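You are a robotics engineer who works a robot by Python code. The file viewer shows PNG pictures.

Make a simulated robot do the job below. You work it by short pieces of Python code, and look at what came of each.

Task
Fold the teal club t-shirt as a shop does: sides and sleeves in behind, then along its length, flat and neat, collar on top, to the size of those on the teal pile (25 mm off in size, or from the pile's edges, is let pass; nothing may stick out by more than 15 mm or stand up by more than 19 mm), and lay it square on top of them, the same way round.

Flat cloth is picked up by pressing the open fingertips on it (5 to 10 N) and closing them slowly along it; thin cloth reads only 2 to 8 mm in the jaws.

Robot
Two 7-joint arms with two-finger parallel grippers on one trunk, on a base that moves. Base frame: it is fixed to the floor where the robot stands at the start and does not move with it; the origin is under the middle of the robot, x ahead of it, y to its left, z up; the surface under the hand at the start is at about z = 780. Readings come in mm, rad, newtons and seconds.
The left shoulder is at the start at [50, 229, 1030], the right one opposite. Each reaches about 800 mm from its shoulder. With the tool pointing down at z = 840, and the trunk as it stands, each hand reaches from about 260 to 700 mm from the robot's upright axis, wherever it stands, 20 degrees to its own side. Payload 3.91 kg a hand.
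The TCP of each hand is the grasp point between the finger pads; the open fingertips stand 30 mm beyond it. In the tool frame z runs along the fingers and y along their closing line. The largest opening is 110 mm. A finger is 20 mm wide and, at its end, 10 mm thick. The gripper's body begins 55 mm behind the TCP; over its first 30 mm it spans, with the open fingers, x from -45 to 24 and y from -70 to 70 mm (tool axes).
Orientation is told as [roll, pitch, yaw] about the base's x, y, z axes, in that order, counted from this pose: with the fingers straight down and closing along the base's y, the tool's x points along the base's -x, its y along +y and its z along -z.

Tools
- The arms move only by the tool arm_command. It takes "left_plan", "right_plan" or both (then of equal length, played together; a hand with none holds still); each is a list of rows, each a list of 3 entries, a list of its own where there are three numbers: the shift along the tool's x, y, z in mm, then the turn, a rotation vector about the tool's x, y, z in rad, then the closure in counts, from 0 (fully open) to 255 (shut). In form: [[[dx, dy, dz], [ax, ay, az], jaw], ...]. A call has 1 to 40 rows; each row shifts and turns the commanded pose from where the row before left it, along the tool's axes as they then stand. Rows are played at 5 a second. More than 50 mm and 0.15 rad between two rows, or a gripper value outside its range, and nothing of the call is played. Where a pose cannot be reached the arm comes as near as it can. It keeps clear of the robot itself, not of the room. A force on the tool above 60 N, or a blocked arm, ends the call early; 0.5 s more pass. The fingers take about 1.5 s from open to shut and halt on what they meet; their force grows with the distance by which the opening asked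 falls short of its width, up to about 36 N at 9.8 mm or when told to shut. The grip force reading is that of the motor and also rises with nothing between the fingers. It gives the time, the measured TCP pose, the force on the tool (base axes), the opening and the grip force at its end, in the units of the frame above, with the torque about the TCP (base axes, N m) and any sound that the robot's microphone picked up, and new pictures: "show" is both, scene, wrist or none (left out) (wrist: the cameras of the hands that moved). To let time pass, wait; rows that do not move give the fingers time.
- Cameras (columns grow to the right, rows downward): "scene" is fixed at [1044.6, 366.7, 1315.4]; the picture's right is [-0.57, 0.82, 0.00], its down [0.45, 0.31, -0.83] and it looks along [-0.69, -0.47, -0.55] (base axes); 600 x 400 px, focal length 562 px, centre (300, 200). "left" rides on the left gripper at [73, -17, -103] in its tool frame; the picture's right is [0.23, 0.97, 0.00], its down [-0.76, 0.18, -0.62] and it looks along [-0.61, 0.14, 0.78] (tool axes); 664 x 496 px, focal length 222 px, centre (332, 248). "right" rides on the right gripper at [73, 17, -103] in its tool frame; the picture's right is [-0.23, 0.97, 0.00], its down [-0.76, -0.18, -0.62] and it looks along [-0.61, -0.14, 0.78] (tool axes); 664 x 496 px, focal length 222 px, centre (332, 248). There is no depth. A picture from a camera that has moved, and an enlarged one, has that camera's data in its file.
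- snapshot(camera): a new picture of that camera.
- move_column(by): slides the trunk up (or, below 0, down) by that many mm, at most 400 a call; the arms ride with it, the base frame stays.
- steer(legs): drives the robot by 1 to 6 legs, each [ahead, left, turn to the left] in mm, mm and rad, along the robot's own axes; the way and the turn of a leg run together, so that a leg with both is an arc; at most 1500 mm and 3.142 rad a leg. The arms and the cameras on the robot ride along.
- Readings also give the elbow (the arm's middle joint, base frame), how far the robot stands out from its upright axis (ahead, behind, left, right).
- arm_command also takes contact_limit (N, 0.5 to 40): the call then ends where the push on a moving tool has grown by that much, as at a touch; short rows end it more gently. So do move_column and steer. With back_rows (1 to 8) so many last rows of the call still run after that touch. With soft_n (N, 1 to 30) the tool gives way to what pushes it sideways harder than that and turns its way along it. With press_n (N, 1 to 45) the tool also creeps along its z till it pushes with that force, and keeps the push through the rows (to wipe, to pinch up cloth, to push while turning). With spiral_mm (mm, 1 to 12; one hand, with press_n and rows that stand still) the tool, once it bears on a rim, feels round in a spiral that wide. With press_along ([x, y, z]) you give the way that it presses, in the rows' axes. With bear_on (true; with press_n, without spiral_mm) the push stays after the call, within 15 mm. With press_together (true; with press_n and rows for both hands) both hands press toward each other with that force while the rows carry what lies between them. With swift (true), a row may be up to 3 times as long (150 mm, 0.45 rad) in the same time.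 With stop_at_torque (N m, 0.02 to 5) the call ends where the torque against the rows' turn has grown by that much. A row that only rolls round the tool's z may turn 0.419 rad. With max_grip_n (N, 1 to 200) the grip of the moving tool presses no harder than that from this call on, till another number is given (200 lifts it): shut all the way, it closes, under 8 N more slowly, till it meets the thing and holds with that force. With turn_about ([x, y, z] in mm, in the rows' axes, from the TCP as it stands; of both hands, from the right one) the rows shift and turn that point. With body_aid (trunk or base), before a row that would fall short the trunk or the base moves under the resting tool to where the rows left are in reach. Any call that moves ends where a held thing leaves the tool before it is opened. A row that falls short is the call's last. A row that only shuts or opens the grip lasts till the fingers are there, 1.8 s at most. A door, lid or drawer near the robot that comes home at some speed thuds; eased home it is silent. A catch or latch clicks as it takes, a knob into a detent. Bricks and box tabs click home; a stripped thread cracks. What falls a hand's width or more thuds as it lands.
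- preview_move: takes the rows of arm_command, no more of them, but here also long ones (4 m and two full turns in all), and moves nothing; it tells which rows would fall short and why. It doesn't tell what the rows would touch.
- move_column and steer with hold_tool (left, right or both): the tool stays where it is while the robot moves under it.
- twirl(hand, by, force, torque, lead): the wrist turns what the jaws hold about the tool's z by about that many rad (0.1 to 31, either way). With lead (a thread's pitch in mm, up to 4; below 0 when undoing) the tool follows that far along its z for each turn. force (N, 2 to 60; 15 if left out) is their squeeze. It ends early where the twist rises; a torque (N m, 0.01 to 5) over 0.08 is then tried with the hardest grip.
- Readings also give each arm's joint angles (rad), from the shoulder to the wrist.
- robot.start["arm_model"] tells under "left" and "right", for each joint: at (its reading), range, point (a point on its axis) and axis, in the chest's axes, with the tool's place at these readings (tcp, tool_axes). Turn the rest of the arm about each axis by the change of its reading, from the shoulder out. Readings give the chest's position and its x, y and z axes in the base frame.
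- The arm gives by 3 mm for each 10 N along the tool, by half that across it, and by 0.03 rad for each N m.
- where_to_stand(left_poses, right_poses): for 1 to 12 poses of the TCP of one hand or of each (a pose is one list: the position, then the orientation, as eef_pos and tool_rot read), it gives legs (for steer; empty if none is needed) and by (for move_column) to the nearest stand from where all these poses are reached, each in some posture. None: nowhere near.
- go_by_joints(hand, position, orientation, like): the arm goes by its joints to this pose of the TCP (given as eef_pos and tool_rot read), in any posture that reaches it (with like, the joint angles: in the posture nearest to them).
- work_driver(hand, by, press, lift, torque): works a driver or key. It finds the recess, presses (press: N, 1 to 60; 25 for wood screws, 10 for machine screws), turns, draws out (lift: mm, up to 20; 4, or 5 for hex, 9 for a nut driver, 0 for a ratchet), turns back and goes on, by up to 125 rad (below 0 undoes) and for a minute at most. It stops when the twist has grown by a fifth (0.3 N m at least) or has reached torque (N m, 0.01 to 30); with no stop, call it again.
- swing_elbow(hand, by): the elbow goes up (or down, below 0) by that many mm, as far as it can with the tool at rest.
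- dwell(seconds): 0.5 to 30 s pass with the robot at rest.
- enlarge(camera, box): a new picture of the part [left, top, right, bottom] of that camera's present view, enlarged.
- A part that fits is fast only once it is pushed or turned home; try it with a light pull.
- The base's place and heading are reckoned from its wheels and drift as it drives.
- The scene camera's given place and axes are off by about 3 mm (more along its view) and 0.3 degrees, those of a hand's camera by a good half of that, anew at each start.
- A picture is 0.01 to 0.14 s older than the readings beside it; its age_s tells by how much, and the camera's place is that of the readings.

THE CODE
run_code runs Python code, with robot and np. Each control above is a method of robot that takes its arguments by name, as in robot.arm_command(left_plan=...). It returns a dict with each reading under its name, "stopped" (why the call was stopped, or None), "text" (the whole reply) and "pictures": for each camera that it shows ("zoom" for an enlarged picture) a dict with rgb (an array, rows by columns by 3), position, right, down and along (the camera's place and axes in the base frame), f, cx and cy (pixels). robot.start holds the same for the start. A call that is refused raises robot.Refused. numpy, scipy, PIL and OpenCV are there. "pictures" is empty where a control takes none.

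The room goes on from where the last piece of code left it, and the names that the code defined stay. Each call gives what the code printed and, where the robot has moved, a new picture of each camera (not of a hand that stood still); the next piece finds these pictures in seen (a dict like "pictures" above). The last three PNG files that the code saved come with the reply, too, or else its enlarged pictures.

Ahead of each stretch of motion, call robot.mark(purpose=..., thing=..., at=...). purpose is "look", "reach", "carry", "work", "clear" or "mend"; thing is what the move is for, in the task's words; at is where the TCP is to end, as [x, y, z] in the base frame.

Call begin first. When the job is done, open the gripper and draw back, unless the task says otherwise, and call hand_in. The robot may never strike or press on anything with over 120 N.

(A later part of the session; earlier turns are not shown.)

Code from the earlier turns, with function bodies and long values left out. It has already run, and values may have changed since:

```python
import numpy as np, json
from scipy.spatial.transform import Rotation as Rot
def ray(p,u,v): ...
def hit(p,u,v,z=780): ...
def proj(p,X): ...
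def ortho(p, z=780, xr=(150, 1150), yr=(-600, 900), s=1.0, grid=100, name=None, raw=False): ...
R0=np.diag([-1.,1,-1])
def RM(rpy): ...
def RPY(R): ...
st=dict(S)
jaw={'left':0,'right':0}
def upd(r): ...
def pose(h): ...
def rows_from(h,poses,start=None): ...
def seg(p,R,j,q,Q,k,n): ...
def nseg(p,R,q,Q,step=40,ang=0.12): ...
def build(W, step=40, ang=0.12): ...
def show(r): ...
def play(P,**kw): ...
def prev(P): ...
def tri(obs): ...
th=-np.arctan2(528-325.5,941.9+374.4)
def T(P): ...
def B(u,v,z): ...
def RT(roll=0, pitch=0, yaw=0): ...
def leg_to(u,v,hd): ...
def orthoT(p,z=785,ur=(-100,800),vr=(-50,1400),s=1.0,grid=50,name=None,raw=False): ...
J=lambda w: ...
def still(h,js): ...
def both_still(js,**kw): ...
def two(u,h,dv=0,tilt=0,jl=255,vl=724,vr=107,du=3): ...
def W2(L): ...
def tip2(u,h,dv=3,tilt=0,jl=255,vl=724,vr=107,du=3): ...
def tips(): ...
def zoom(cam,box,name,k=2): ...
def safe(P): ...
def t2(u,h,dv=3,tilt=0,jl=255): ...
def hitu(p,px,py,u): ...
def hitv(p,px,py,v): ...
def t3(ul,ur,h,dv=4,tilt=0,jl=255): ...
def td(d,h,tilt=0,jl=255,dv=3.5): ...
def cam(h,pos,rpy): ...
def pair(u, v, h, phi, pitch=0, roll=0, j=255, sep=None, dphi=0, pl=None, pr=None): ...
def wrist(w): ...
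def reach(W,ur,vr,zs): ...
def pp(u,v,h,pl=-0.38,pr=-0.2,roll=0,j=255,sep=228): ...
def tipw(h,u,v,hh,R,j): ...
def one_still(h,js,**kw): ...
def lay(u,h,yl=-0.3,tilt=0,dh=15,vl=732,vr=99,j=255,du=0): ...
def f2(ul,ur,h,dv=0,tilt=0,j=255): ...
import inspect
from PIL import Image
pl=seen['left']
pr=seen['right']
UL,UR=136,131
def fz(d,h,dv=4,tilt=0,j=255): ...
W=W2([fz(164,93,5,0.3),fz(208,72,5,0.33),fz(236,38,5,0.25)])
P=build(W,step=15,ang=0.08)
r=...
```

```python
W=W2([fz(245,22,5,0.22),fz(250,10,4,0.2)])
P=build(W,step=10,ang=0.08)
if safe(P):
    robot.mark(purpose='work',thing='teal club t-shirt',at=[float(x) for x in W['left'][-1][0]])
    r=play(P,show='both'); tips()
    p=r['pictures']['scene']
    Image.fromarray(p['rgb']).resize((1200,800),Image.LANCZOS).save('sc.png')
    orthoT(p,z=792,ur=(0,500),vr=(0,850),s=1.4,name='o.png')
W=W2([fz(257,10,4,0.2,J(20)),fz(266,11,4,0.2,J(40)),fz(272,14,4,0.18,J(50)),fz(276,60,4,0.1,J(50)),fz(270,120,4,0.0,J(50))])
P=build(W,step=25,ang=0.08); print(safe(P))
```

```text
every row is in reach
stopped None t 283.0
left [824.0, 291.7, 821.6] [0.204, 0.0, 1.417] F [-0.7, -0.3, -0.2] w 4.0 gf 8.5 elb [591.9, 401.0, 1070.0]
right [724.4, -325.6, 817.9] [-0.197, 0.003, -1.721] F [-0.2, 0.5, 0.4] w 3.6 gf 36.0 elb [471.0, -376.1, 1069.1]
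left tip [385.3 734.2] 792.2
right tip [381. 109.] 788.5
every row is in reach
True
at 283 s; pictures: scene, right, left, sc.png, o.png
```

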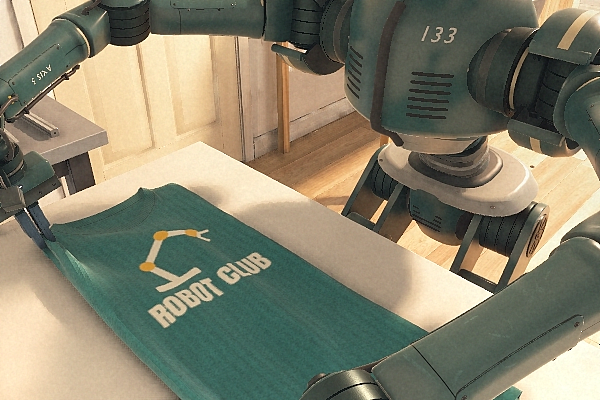

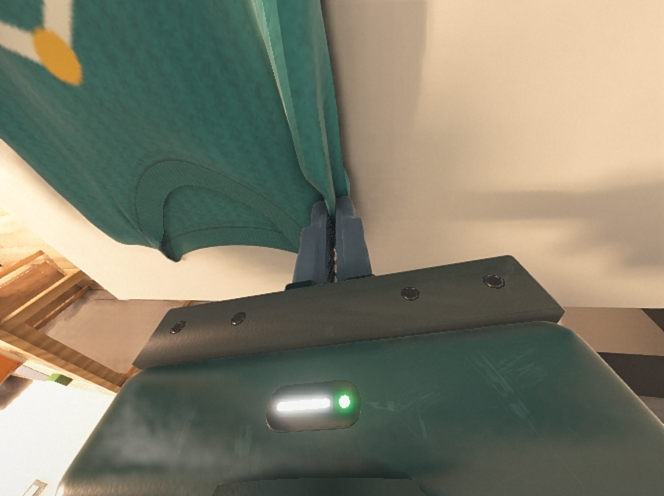

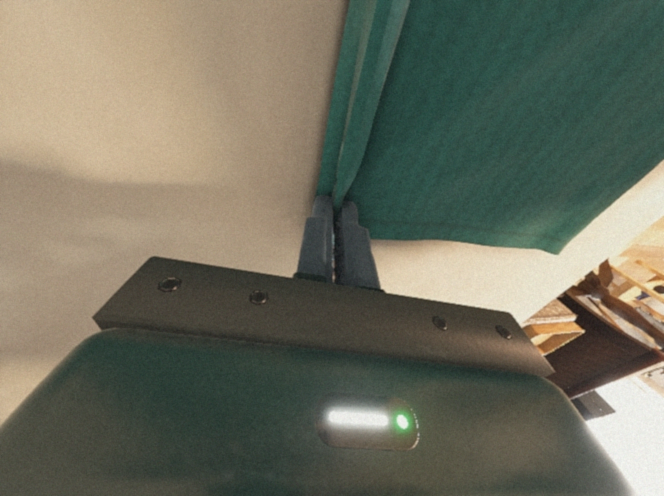

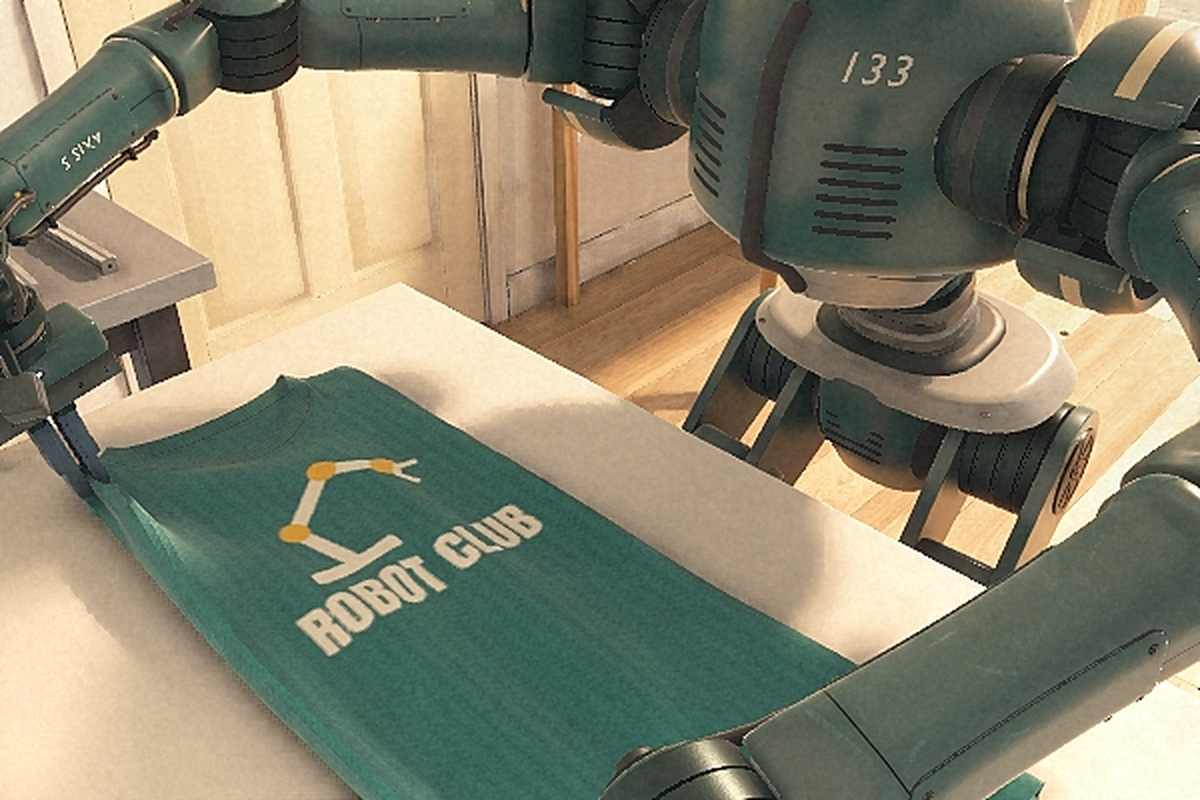

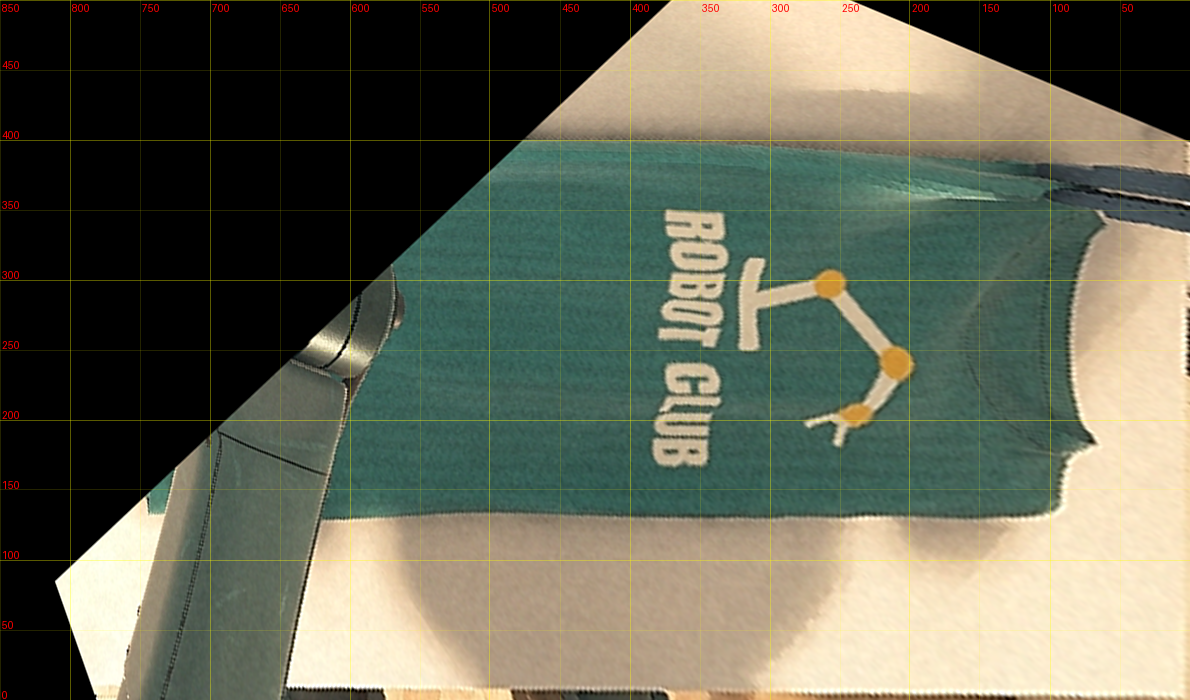

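```python
robot.mark(purpose='clear',thing='teal club t-shirt',at=[float(x) for x in W['left'][-1][0]])
W=W2([fz(257,10,4,0.2,J(20)),fz(266,11,4,0.2,J(40)),fz(272,14,4,0.18,J(50)),fz(276,60,4,0.1,J(50)),fz(255,130,4,0.0,J(50))])
P=build(W,step=25,ang=0.08)
# give the fingers time in the first three waypoints
for h in P:
    a=P[h]; 
    print(len(a))
W=W2([fz(253,10,4,0.2,J(12)),fz(257,10,4,0.2,J(20)),fz(261,10,4,0.2,J(30)),fz(266,11,4,0.2,J(40)),fz(272,14,4,0.18,J(50)),fz(274,20,4,0.17,J(50)),fz(276,60,4,0.1,J(50)),fz(255,130,4,0.0,J(50))])
P=build(W,step=25,ang=0.08)
if safe(P):
    r=play(P,show='both'); tips()
    p=r['pictures']['scene']
    Image.fromarray(p['rgb']).resize((1200,800),Image.LANCZOS).save('sc.png')
    orthoT(p,z=792,ur=(0,500),vr=(0,850),s=1.4,name='o.png')
    orthoT(r['pictures']['left'],z=790,ur=(0,600),vr=(350,1100),s=1.4,name='ol.png')
```

```text
8
8
every row is in reach
stopped None t 285.9
left [823.6, 292.0, 941.7] [0.0, 0.0, 1.419] F [-0.1, -0.5, -0.3] w 49.8 gf 0.1 elb [560.0, 437.1, 1128.9]
right [724.1, -326.3, 938.4] [-0.004, -0.004, -1.728] F [0.2, -0.5, -0.7] w 49.6 gf 0.1 elb [433.1, -398.0, 1128.2]
left tip [391.  734.4] 911.7
right tip [386.5 108. ] 908.4
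at 286 s; pictures: scene, right, left, sc.png, o.png, ol.png
```

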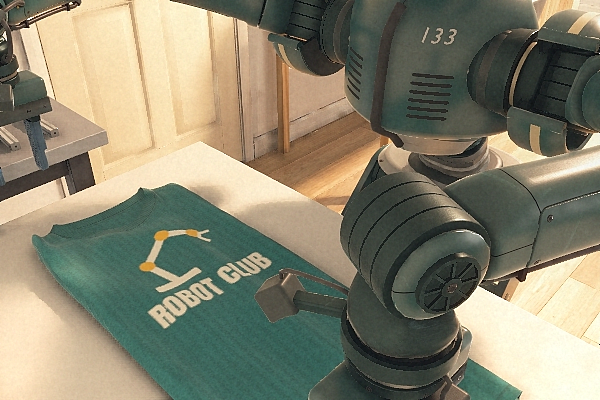

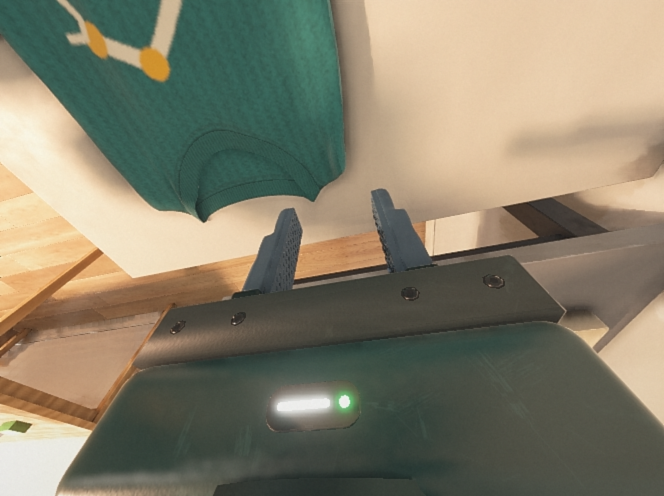

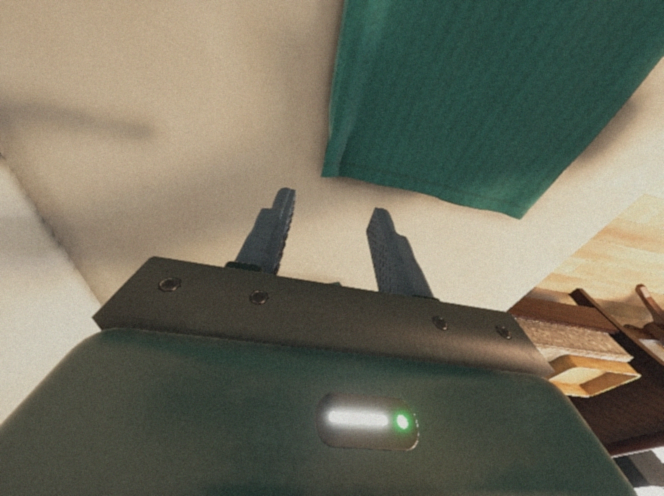

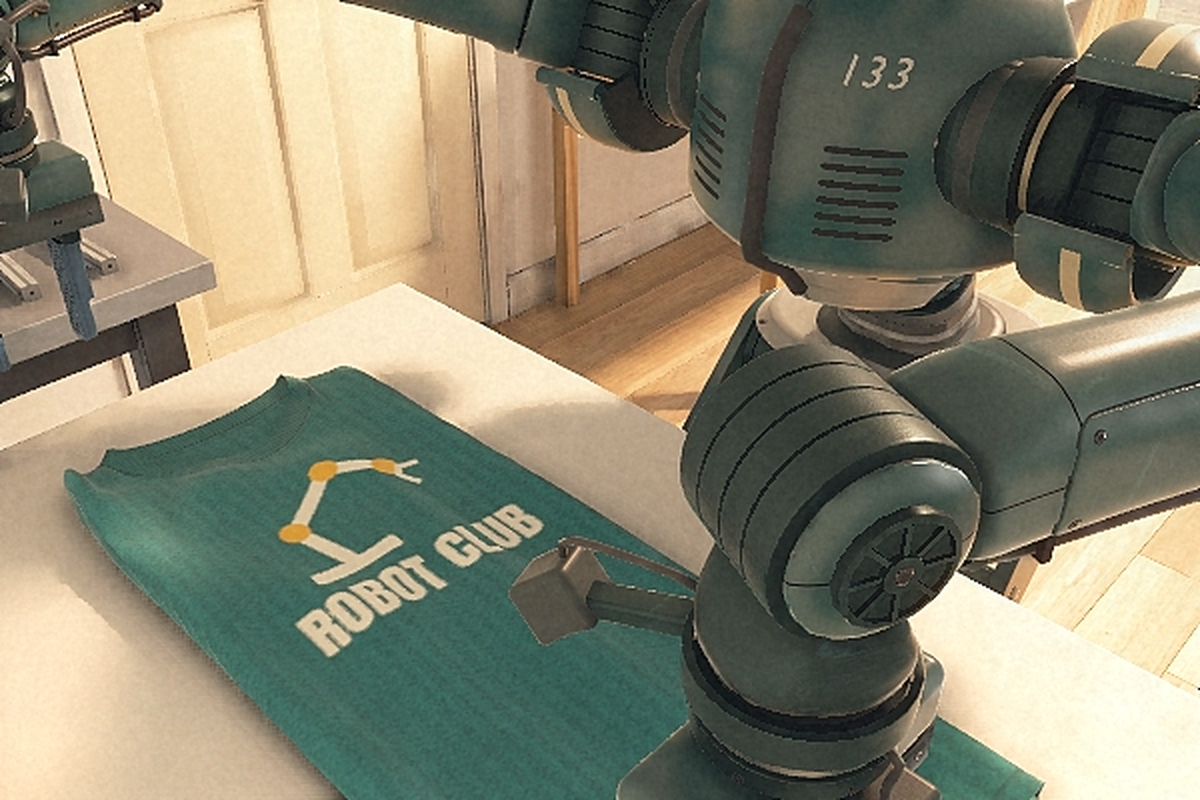

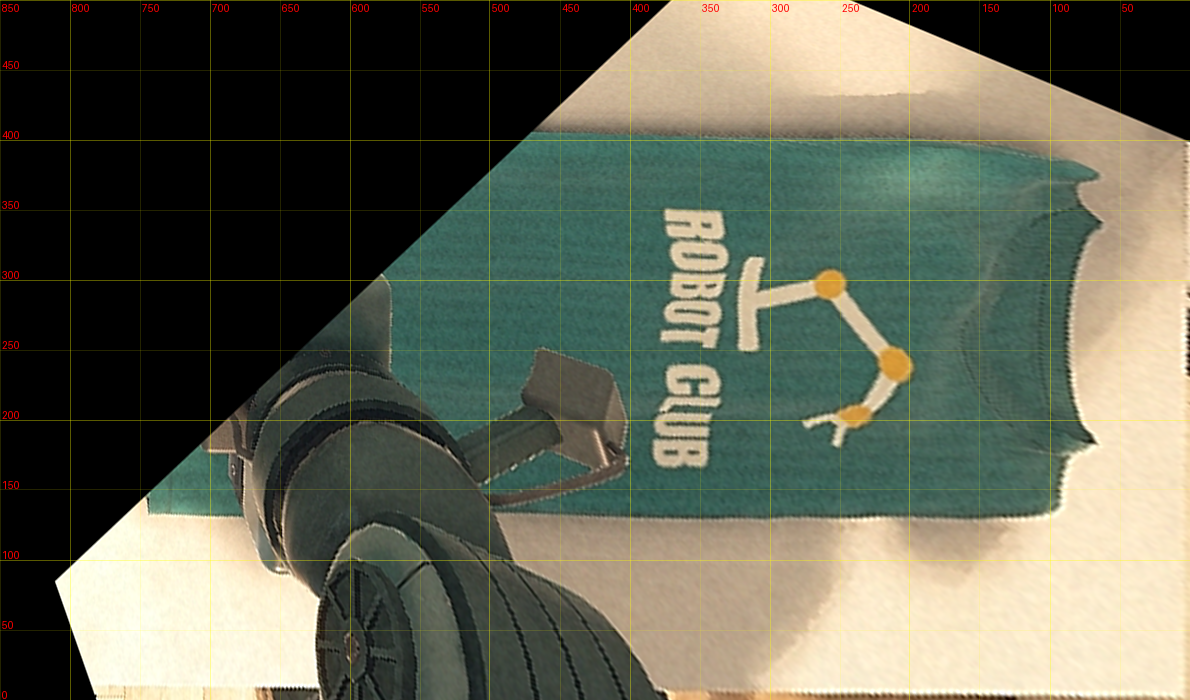

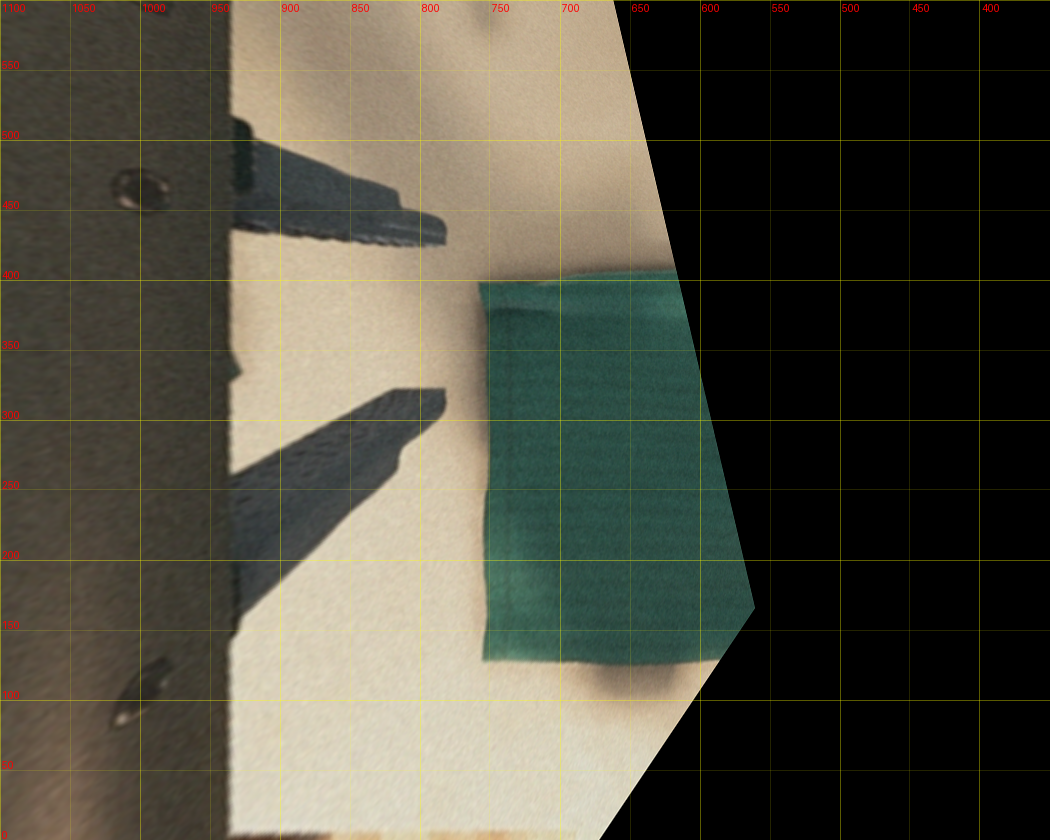

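```python
print(T(np.r_[st['robot x, y, heading'][:2],0]), st['robot x, y, heading'], st['chest position'])
print(leg_to(-169,570,th))
# height of the far shoulder corner, from two cameras
ps=seen['scene']; pr=seen['right']
z=zoom('right',[230,120,400,250],'zr.png',1.5)
z2=zoom('scene',[15,165,195,285],'zs.png',1.5)
# stand check with where_to_stand
def eul(R):
    return [float(x) for x in Rot.from_matrix(R@R0.T).as_euler('xyz')]
L=[];Rr=[]
for (u,v,h) in [(268,617,8),(268,520,135),(268,660,12),(268,448,8),(268,720,120)]:
    a,b=pp(u,v,h,pl=0,pr=0,sep=226)
    L.append([float(x) for x in a[0]]+eul(a[1])); Rr.append([float(x) for x in b[0]]+eul(b[1]))
print(robot.where_to_stand(left_poses=L,right_poses=Rr)['text'])
```

```text
[-164.2  412.6] [226.0, 58.4, -0.153] [223.2, 61.4, 1040.7]
[-4.877062616325027, 157.36061626902503, 0.000356380377405735]
legs: None
by: None
at 286 s; pictures: scene, zr.png, zs.png
```

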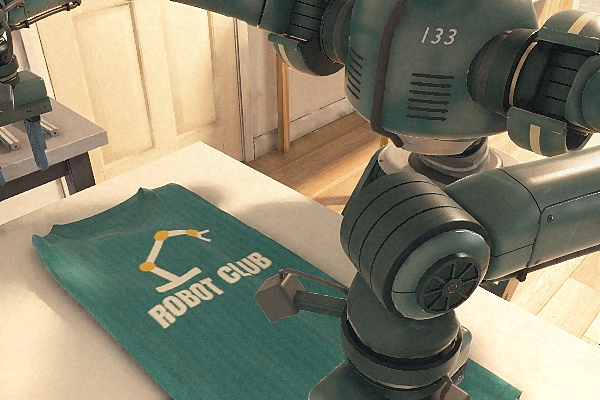

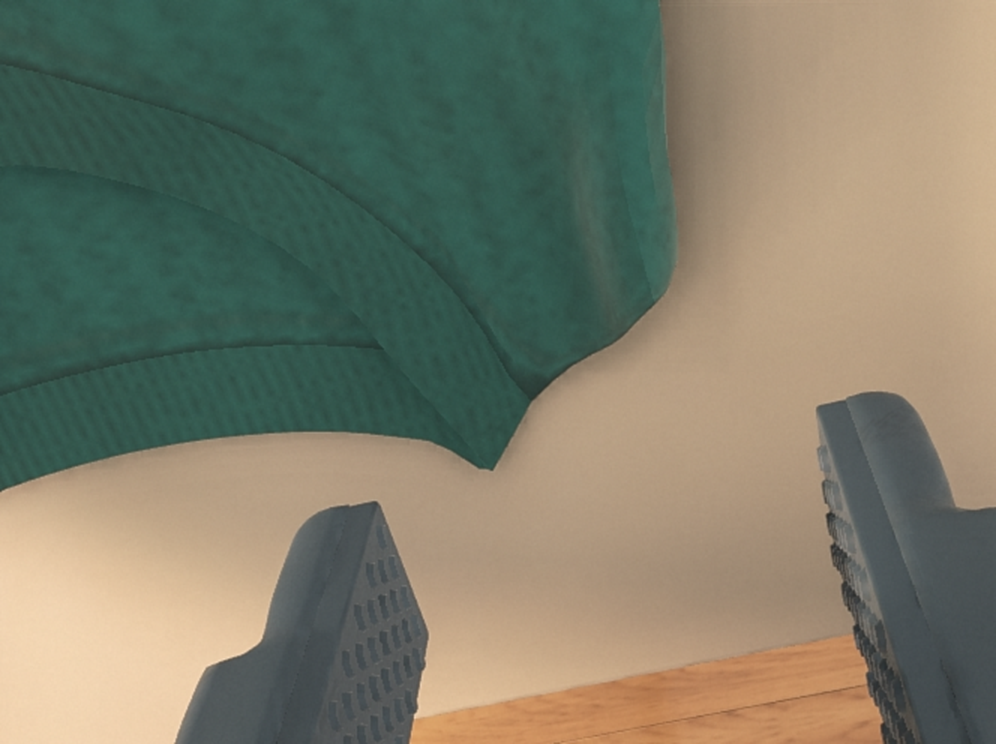

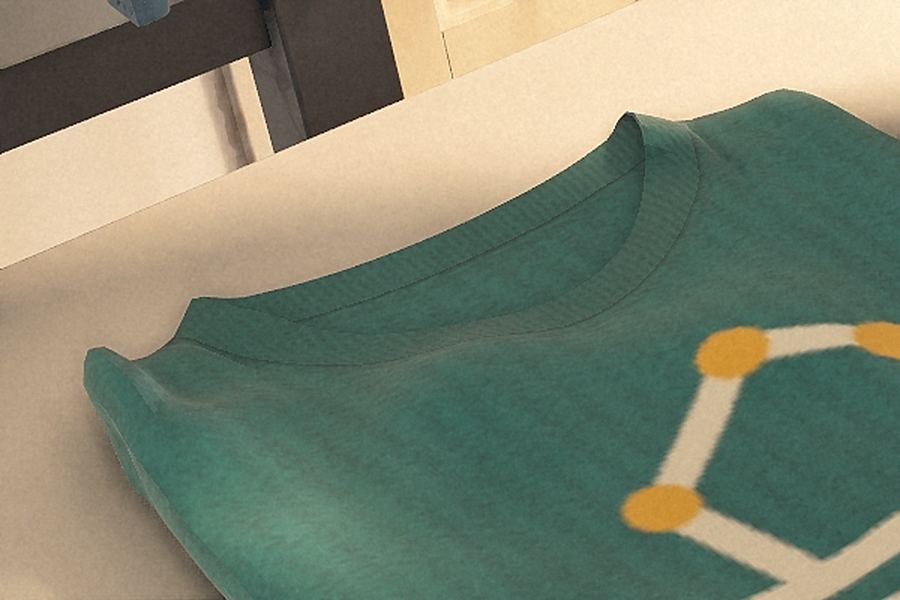

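```python
for a,b in [((97,349),(660,280)),((193,298),(493,469))]:
    X,e=tri([(z2,a[0]/1.5,a[1]/1.5),(z,b[0]/1.5,b[1]/1.5)]); print(T(X),X[2],e)
def rel(dv,du=0):
    def f(u,v,h,pl=0,pr=0,roll=0,j=255,sep=226): return pp(u+du,v-dv,h,pl=pl,pr=pr,roll=roll,j=j,sep=sep)
    return f
def prev(Wl,step=400,ang=1.0):
    P=build(W2(Wl),step=step,ang=ang); return safe(P)
q=rel(157,5)
mid=(tipw('left',385,640-157+100,110,RT(yaw=0.6),J(50)),tipw('right',200,400-157+100,110,RT(yaw=-2.5),J(50)))
for v in (617,520,448,660,720):
    print(v,end=' '); prev([mid,q(268,617,60,j=J(50)),q(268,v,8,j=J(50)),q(268,v,135,j=J(50))])
```

```text
[391.7 105.5] 820.5 [6.3, 6.3]
[347.7  64. ] 793.9 [6.2, 6.2]
617 every row is in reach
520 every row is in reach
448 left hand would fall short: row 3, 4 (row 3: joint 2 at its end (1 is at the shoulder); short by 17.0 mm and 0.0 rad; no clear posture reaches the last pose from here; it does with the base 100.0 mm ahead and 0.0 to the left; it does with the tool turned by [-0.087, -0.524, 0.0] rad about the base axes; with body_aid the robot looks for a place from which the rows are in reach)
660 every row is in reach
720 every row is in reach
at 286 s; pictures: scene
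```

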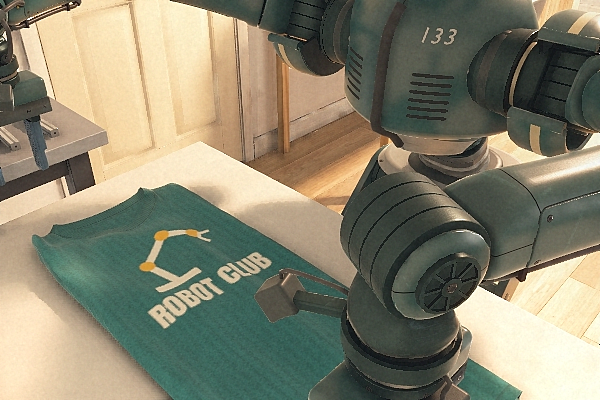

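```python
Rq=RT(yaw=-np.pi/2)
W={'right':[tipw('right',366,113,50,Rq,255),tipw('right',368,113,22,Rq,255),tipw('right',380,113,12,Rq,255),tipw('right',393,113,6,Rq,255),tipw('right',395,113,6,Rq,255),tipw('right',397,113,25,Rq,255),tipw('right',375,150,90,RT(yaw=-np.pi/2-0.25),J(20))]}
P=build(W,step=14,ang=0.12)
if safe(P):
    robot.mark(purpose='work',thing='teal club t-shirt',at=[float(x) for x in W['right'][3][0]])
    r=play(P,show='both'); tips()
    z=zoom('right',[200,60,440,240],'zr.png',1.5)
    z2=zoom('scene',[15,165,195,285],'zs.png',1.5)
```

```text
every row is in reach
stopped None t 290.7
left [823.8, 291.4, 942.3] [-0.003, 0.0, 1.419] F [-0.5, -0.3, -0.5] w 49.8 gf 0.0 elb [560.0, 437.1, 1128.9]
right [718.3, -282.5, 898.3] [0.004, 0.005, -1.974] F [0.3, -0.1, -0.4] w 19.4 gf 0.1 elb [439.8, -394.0, 1121.8]
left tip [391.4 733.8] 912.3
right tip [374.4 150.7] 868.3
at 291 s; pictures: scene, right, zr.png, zs.png
```

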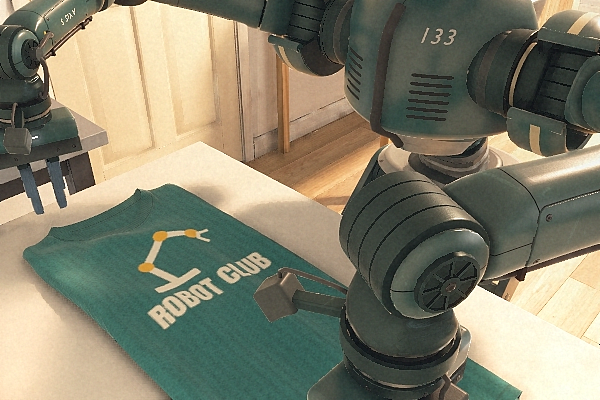

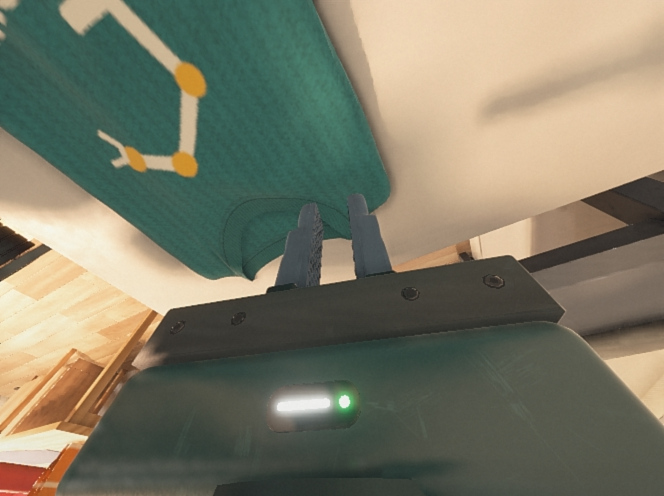

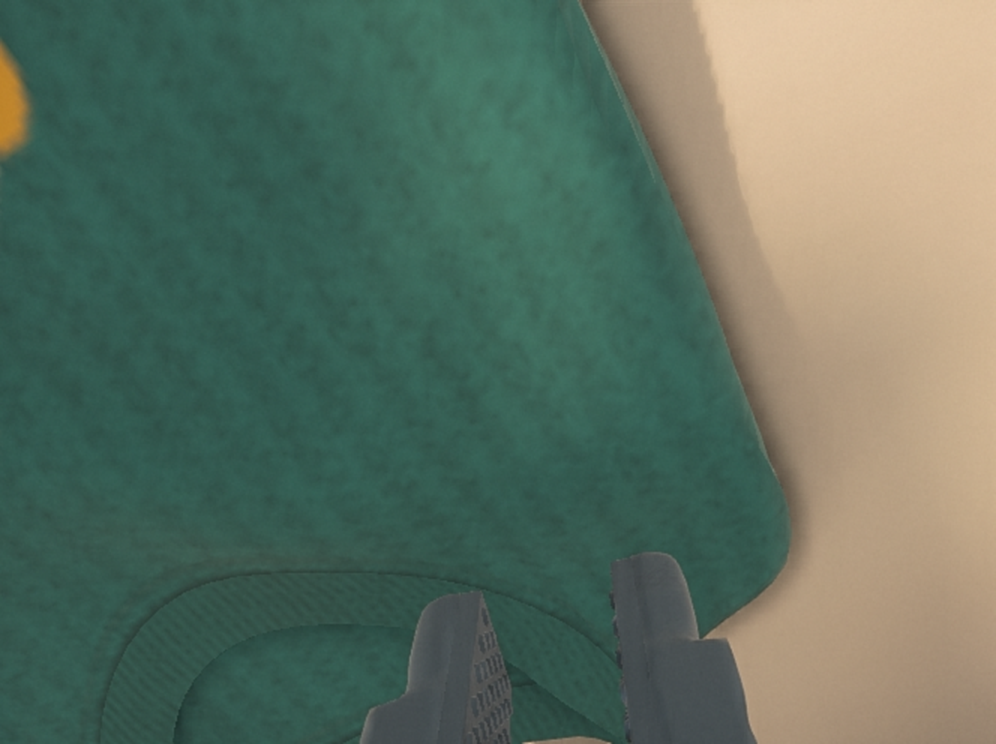

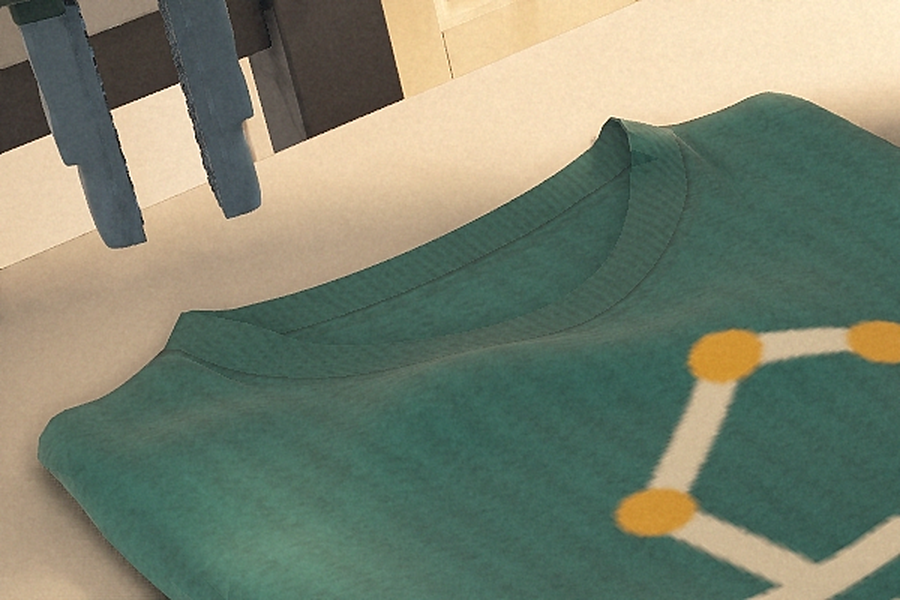

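```python
tgt=pp(268,617,50,pl=0,pr=0,sep=226,j=J(50))
robot.mark(purpose='reach',thing='teal club t-shirt',at=[float(x) for x in tgt[0][0]])
r=upd(robot.steer(legs=[leg_to(-169,545,th)])); print(r['stopped'],T(np.r_[st['robot x, y, heading'][:2],0]),st['robot x, y, heading']); tips()
mid=(tipw('left',386,730,105,RT(yaw=0.6),J(50)),tipw('right',200,480,90,RT(yaw=-2.7),J(50)))
W=W2([mid,tgt]); P=build(W,step=35,ang=0.12)
if safe(P):
    r=play(P,show='both'); tips()
    orthoT(r['pictures']['scene'],z=790,ur=(0,500),vr=(0,850),s=1.4,name='o.png')
    orthoT(r['pictures']['left'],z=790,ur=(200,550),vr=(400,850),s=2,name='ol.png')
    orthoT(r['pictures']['right'],z=786,ur=(0,350),vr=(400,850),s=2,name='or.png')
```

```text
None [-173.7  551.9] [237.7, 197.5, -0.148]
left tip [384.  869.2] 912.0
right tip [368.9 285.9] 867.9
every row is in reach
stopped None t 295.9
left [795.1, 177.6, 861.5] [0.002, 0.001, -0.153] F [-0.3, -0.2, -0.3] w 49.8 gf 0.1 elb [628.0, 424.0, 1086.0]
right [572.1, 212.2, 858.5] [-0.004, -0.001, 2.984] F [0.2, -0.2, 0.0] w 50.2 gf 0.1 elb [530.8, -56.1, 1179.1]
left tip [380.2 617. ] 831.5
right tip [154.5 617.4] 828.5
at 296 s; pictures: scene, right, left, o.png, ol.png, or.png
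```

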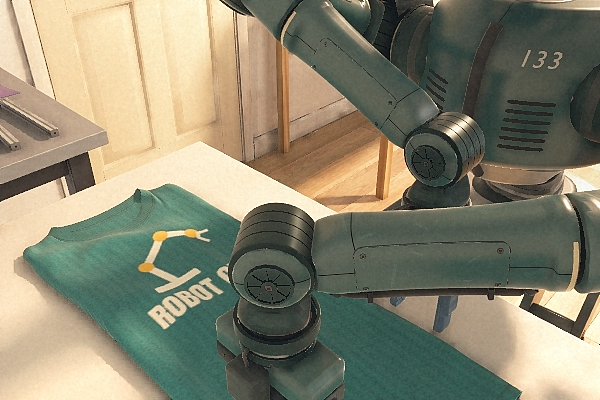

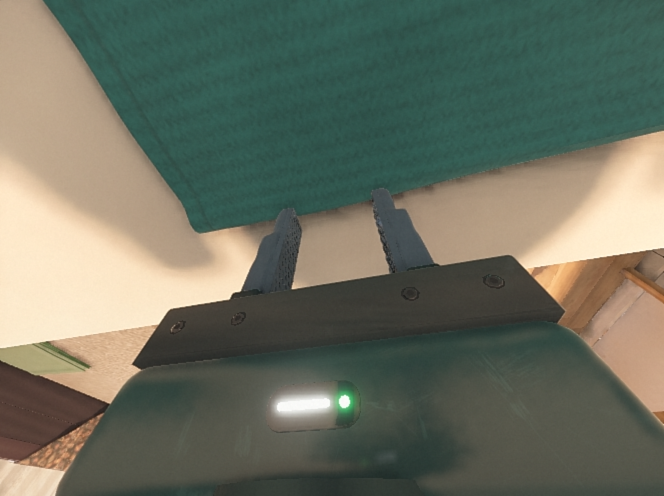

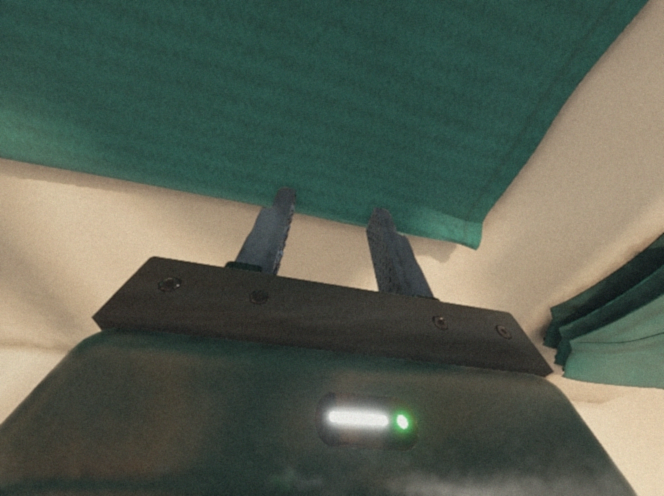

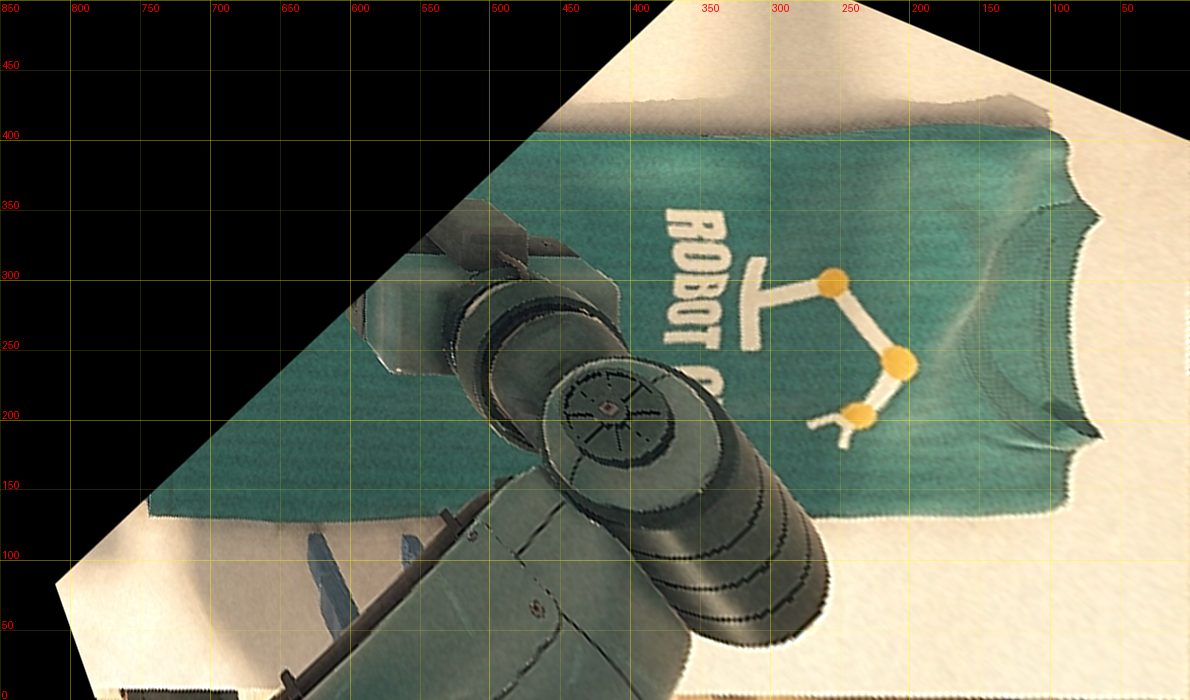

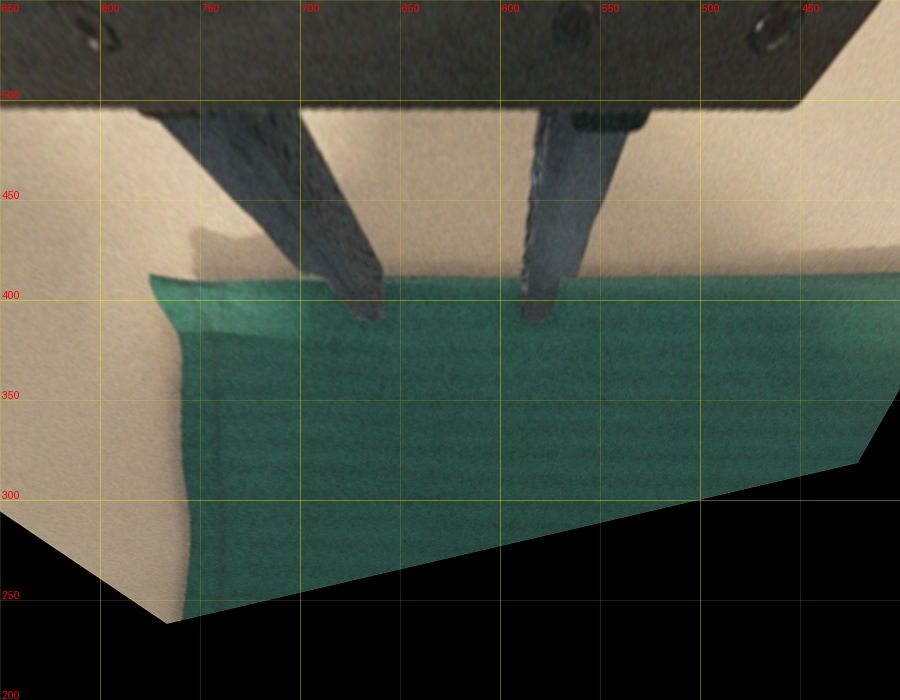

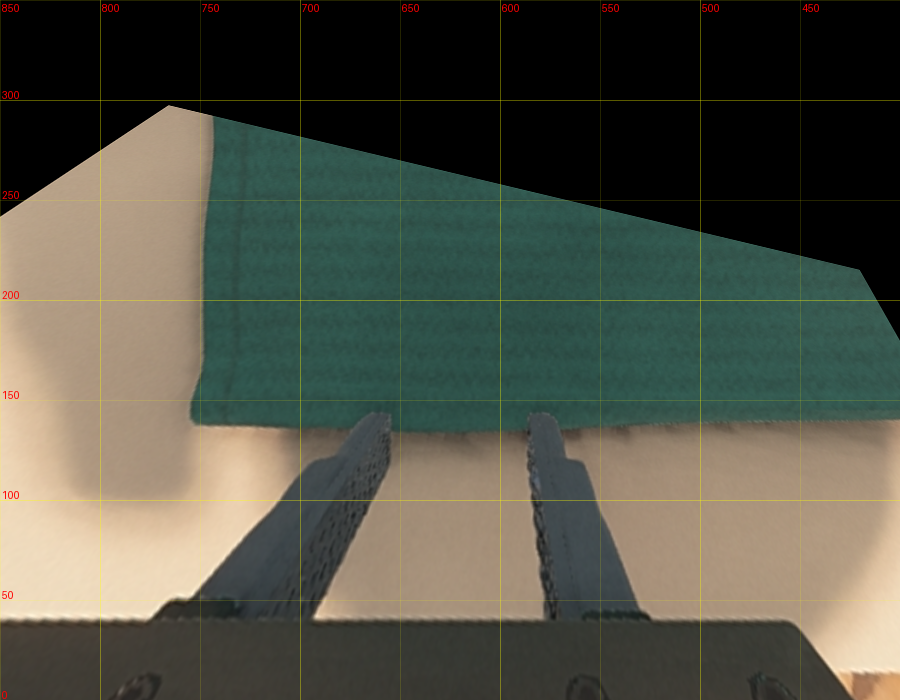

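```python
def q2(ul,vl,ur,vr,h,j=255,roll=0,pl=0,pr=0):
    return tipw('left',ul,vl,h,RT(roll,pl,0),j),tipw('right',ur,vr,h,RT(roll,pr,-np.pi),j)
W=W2([q2(386,620,159,615,25,J(50)),q2(386,620,159,615,7,J(50))]); P=build(W,step=13)
robot.mark(purpose='reach',thing='teal club t-shirt',at=[float(x) for x in W['left'][-1][0]])
if safe(P):
    play(P,show='none')
    r=both_still([J(50)]*5,press_n=7); tips()
    if min(st['left_wrist_force'][2],st['right_wrist_force'][2])<4:
        r=both_still([J(50)]*4,press_n=7); tips()
    if min(st['left_wrist_force'][2],st['right_wrist_force'][2])>=4:
        r=both_still([J(w) for w in(44,38,32,26,20,0)],press_n=7); tips()
```

```text
every row is in reach
stopped None t 297.5
left [802.2, 179.8, 818.9] [-0.003, -0.001, -0.15] F [-0.2, -0.1, -0.5] w 49.8 gf 0.2 elb [630.9, 422.0, 1062.8]
right [575.9, 209.2, 814.9] [0.002, 0.0, 2.995] F [0.1, 0.2, 0.2] w 50.2 gf 0.0 elb [541.1, -48.1, 1156.9]
stopped None t 298.7
left [801.5, 178.9, 814.5] [0.0, -0.003, -0.15] F [-0.9, 0.5, 6.9] w 49.8 gf 0.2 elb [631.2, 419.8, 1060.0]
right [575.5, 209.0, 810.7] [0.002, 0.003, 2.995] F [0.5, -0.4, 7.0] w 50.2 gf 0.0 elb [541.9, -45.9, 1154.0]
left tip [386.4 619.2] 784.5
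right tip [158.5 614.6] 780.7
stopped None t 306.3
left [801.3, 178.4, 815.0] [-0.005, -0.009, -0.154] F [0.7, -0.8, 6.5] w 7.6 gf 21.0 elb [631.0, 420.9, 1060.1]
right [575.9, 209.2, 811.3] [0.005, 0.002, 2.993] F [-0.3, -0.7, 6.8] w 7.0 gf 18.0 elb [542.1, -46.0, 1155.0]
left tip [386.5 618.6] 785.0
right tip [158.8 614.7] 781.3
at 306 s; pictures: scene, right, left
```

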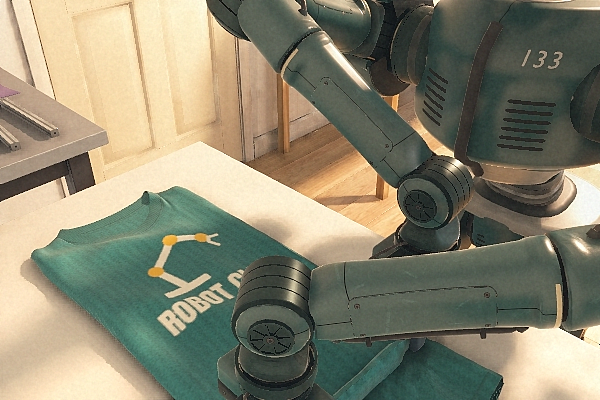

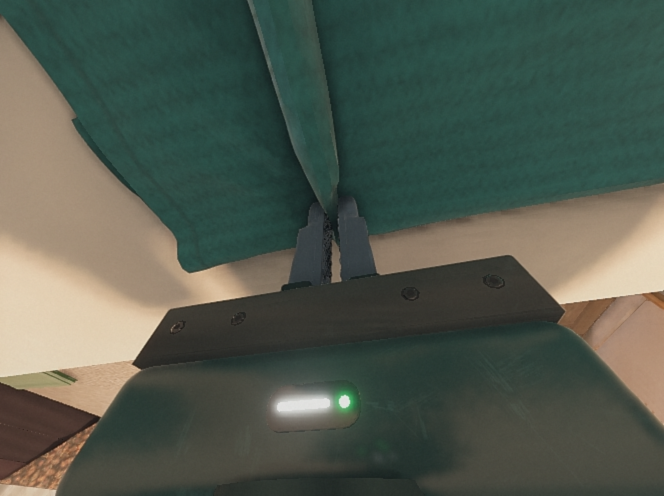

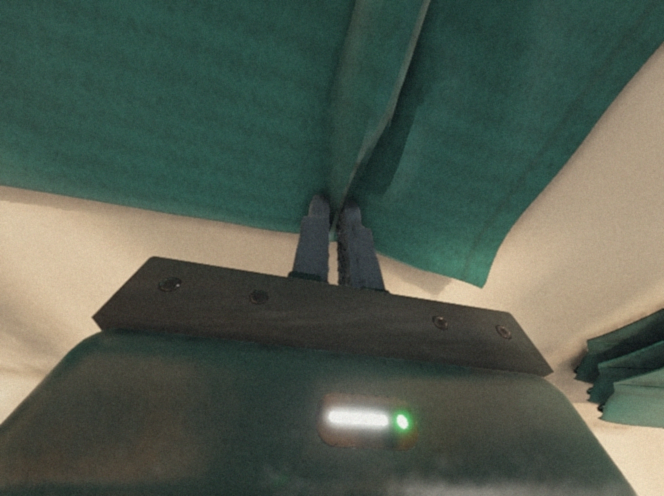

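```python
def g(v,h,du=0,j=255,roll=0,e=1.5): return q2(386+du+e,v+2,159+du-e,v-2,h,j,roll)
W=W2([g(612,25),g(585,70),g(550,105),g(530,126)]); P=build(W,step=18)
robot.mark(purpose='work',thing='teal club t-shirt',at=[float(x) for x in W['left'][-1][0]])
if safe(P):
    r=play(P,show='both'); tips()
    Image.fromarray(r['pictures']['scene']['rgb']).resize((1200,800),Image.LANCZOS).save('sc.png')
```

```text
every row is in reach
stopped None t 308.9
left [791.3, 93.0, 933.3] [0.0, 0.007, -0.154] F [-0.4, -1.1, -0.7] w 6.2 gf 15.7 elb [613.0, 334.0, 1108.0]
right [562.0, 123.3, 930.9] [0.002, -0.002, 2.99] F [0.3, 0.0, -0.3] w 6.8 gf 18.2 elb [486.1, -152.2, 1212.0]
left tip [389.1 532.8] 903.3
right tip [158.  527.8] 900.9
at 309 s; pictures: scene, right, left, sc.png
```

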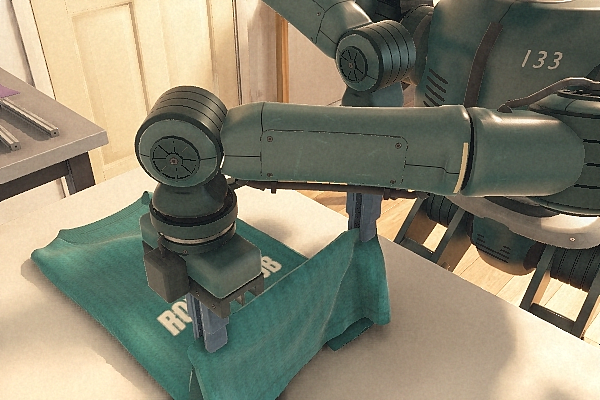

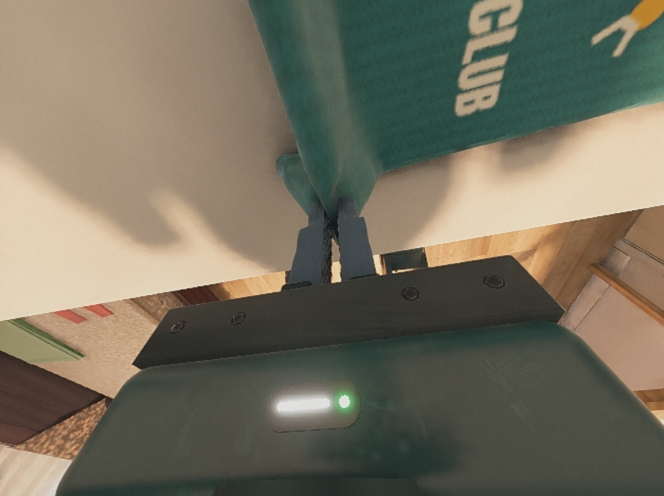

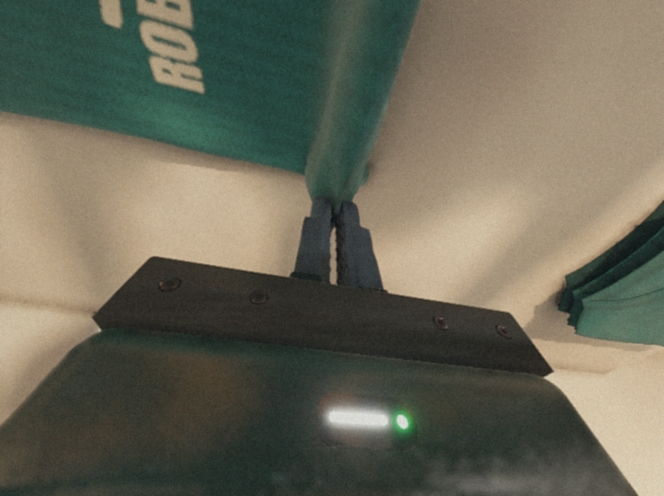

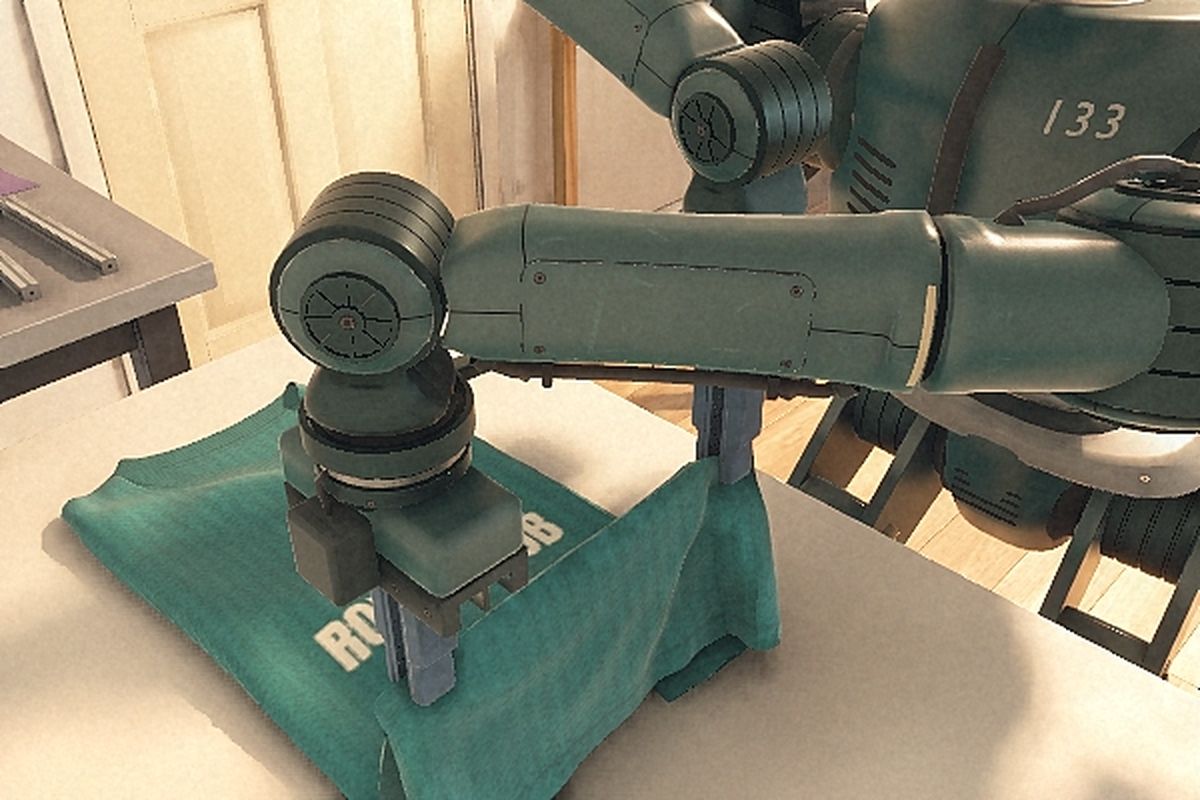

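```python
z2=zoom('scene',[170,220,440,400],'zs.png',2)
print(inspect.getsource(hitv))
ps=seen['scene']
for px in [(335,350),(386,323),(370,318),(327,340),(280,399)]:
    print(px,'z782',T(hit(ps,*px,782)),'v540',[ (T(X),round(X[2])) for X in [hitv(ps,*px,540)]] )
```

```text
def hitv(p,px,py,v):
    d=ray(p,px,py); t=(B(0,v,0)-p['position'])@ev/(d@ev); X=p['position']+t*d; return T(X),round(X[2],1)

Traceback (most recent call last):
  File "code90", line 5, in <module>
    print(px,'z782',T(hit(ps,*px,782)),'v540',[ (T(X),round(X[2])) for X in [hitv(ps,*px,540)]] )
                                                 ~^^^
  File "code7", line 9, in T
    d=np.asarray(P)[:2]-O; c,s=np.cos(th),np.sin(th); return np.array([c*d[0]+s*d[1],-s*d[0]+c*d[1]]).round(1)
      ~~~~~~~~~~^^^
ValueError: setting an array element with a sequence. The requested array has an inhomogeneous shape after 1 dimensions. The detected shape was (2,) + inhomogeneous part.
at 310 s; pictures: zs.png
```

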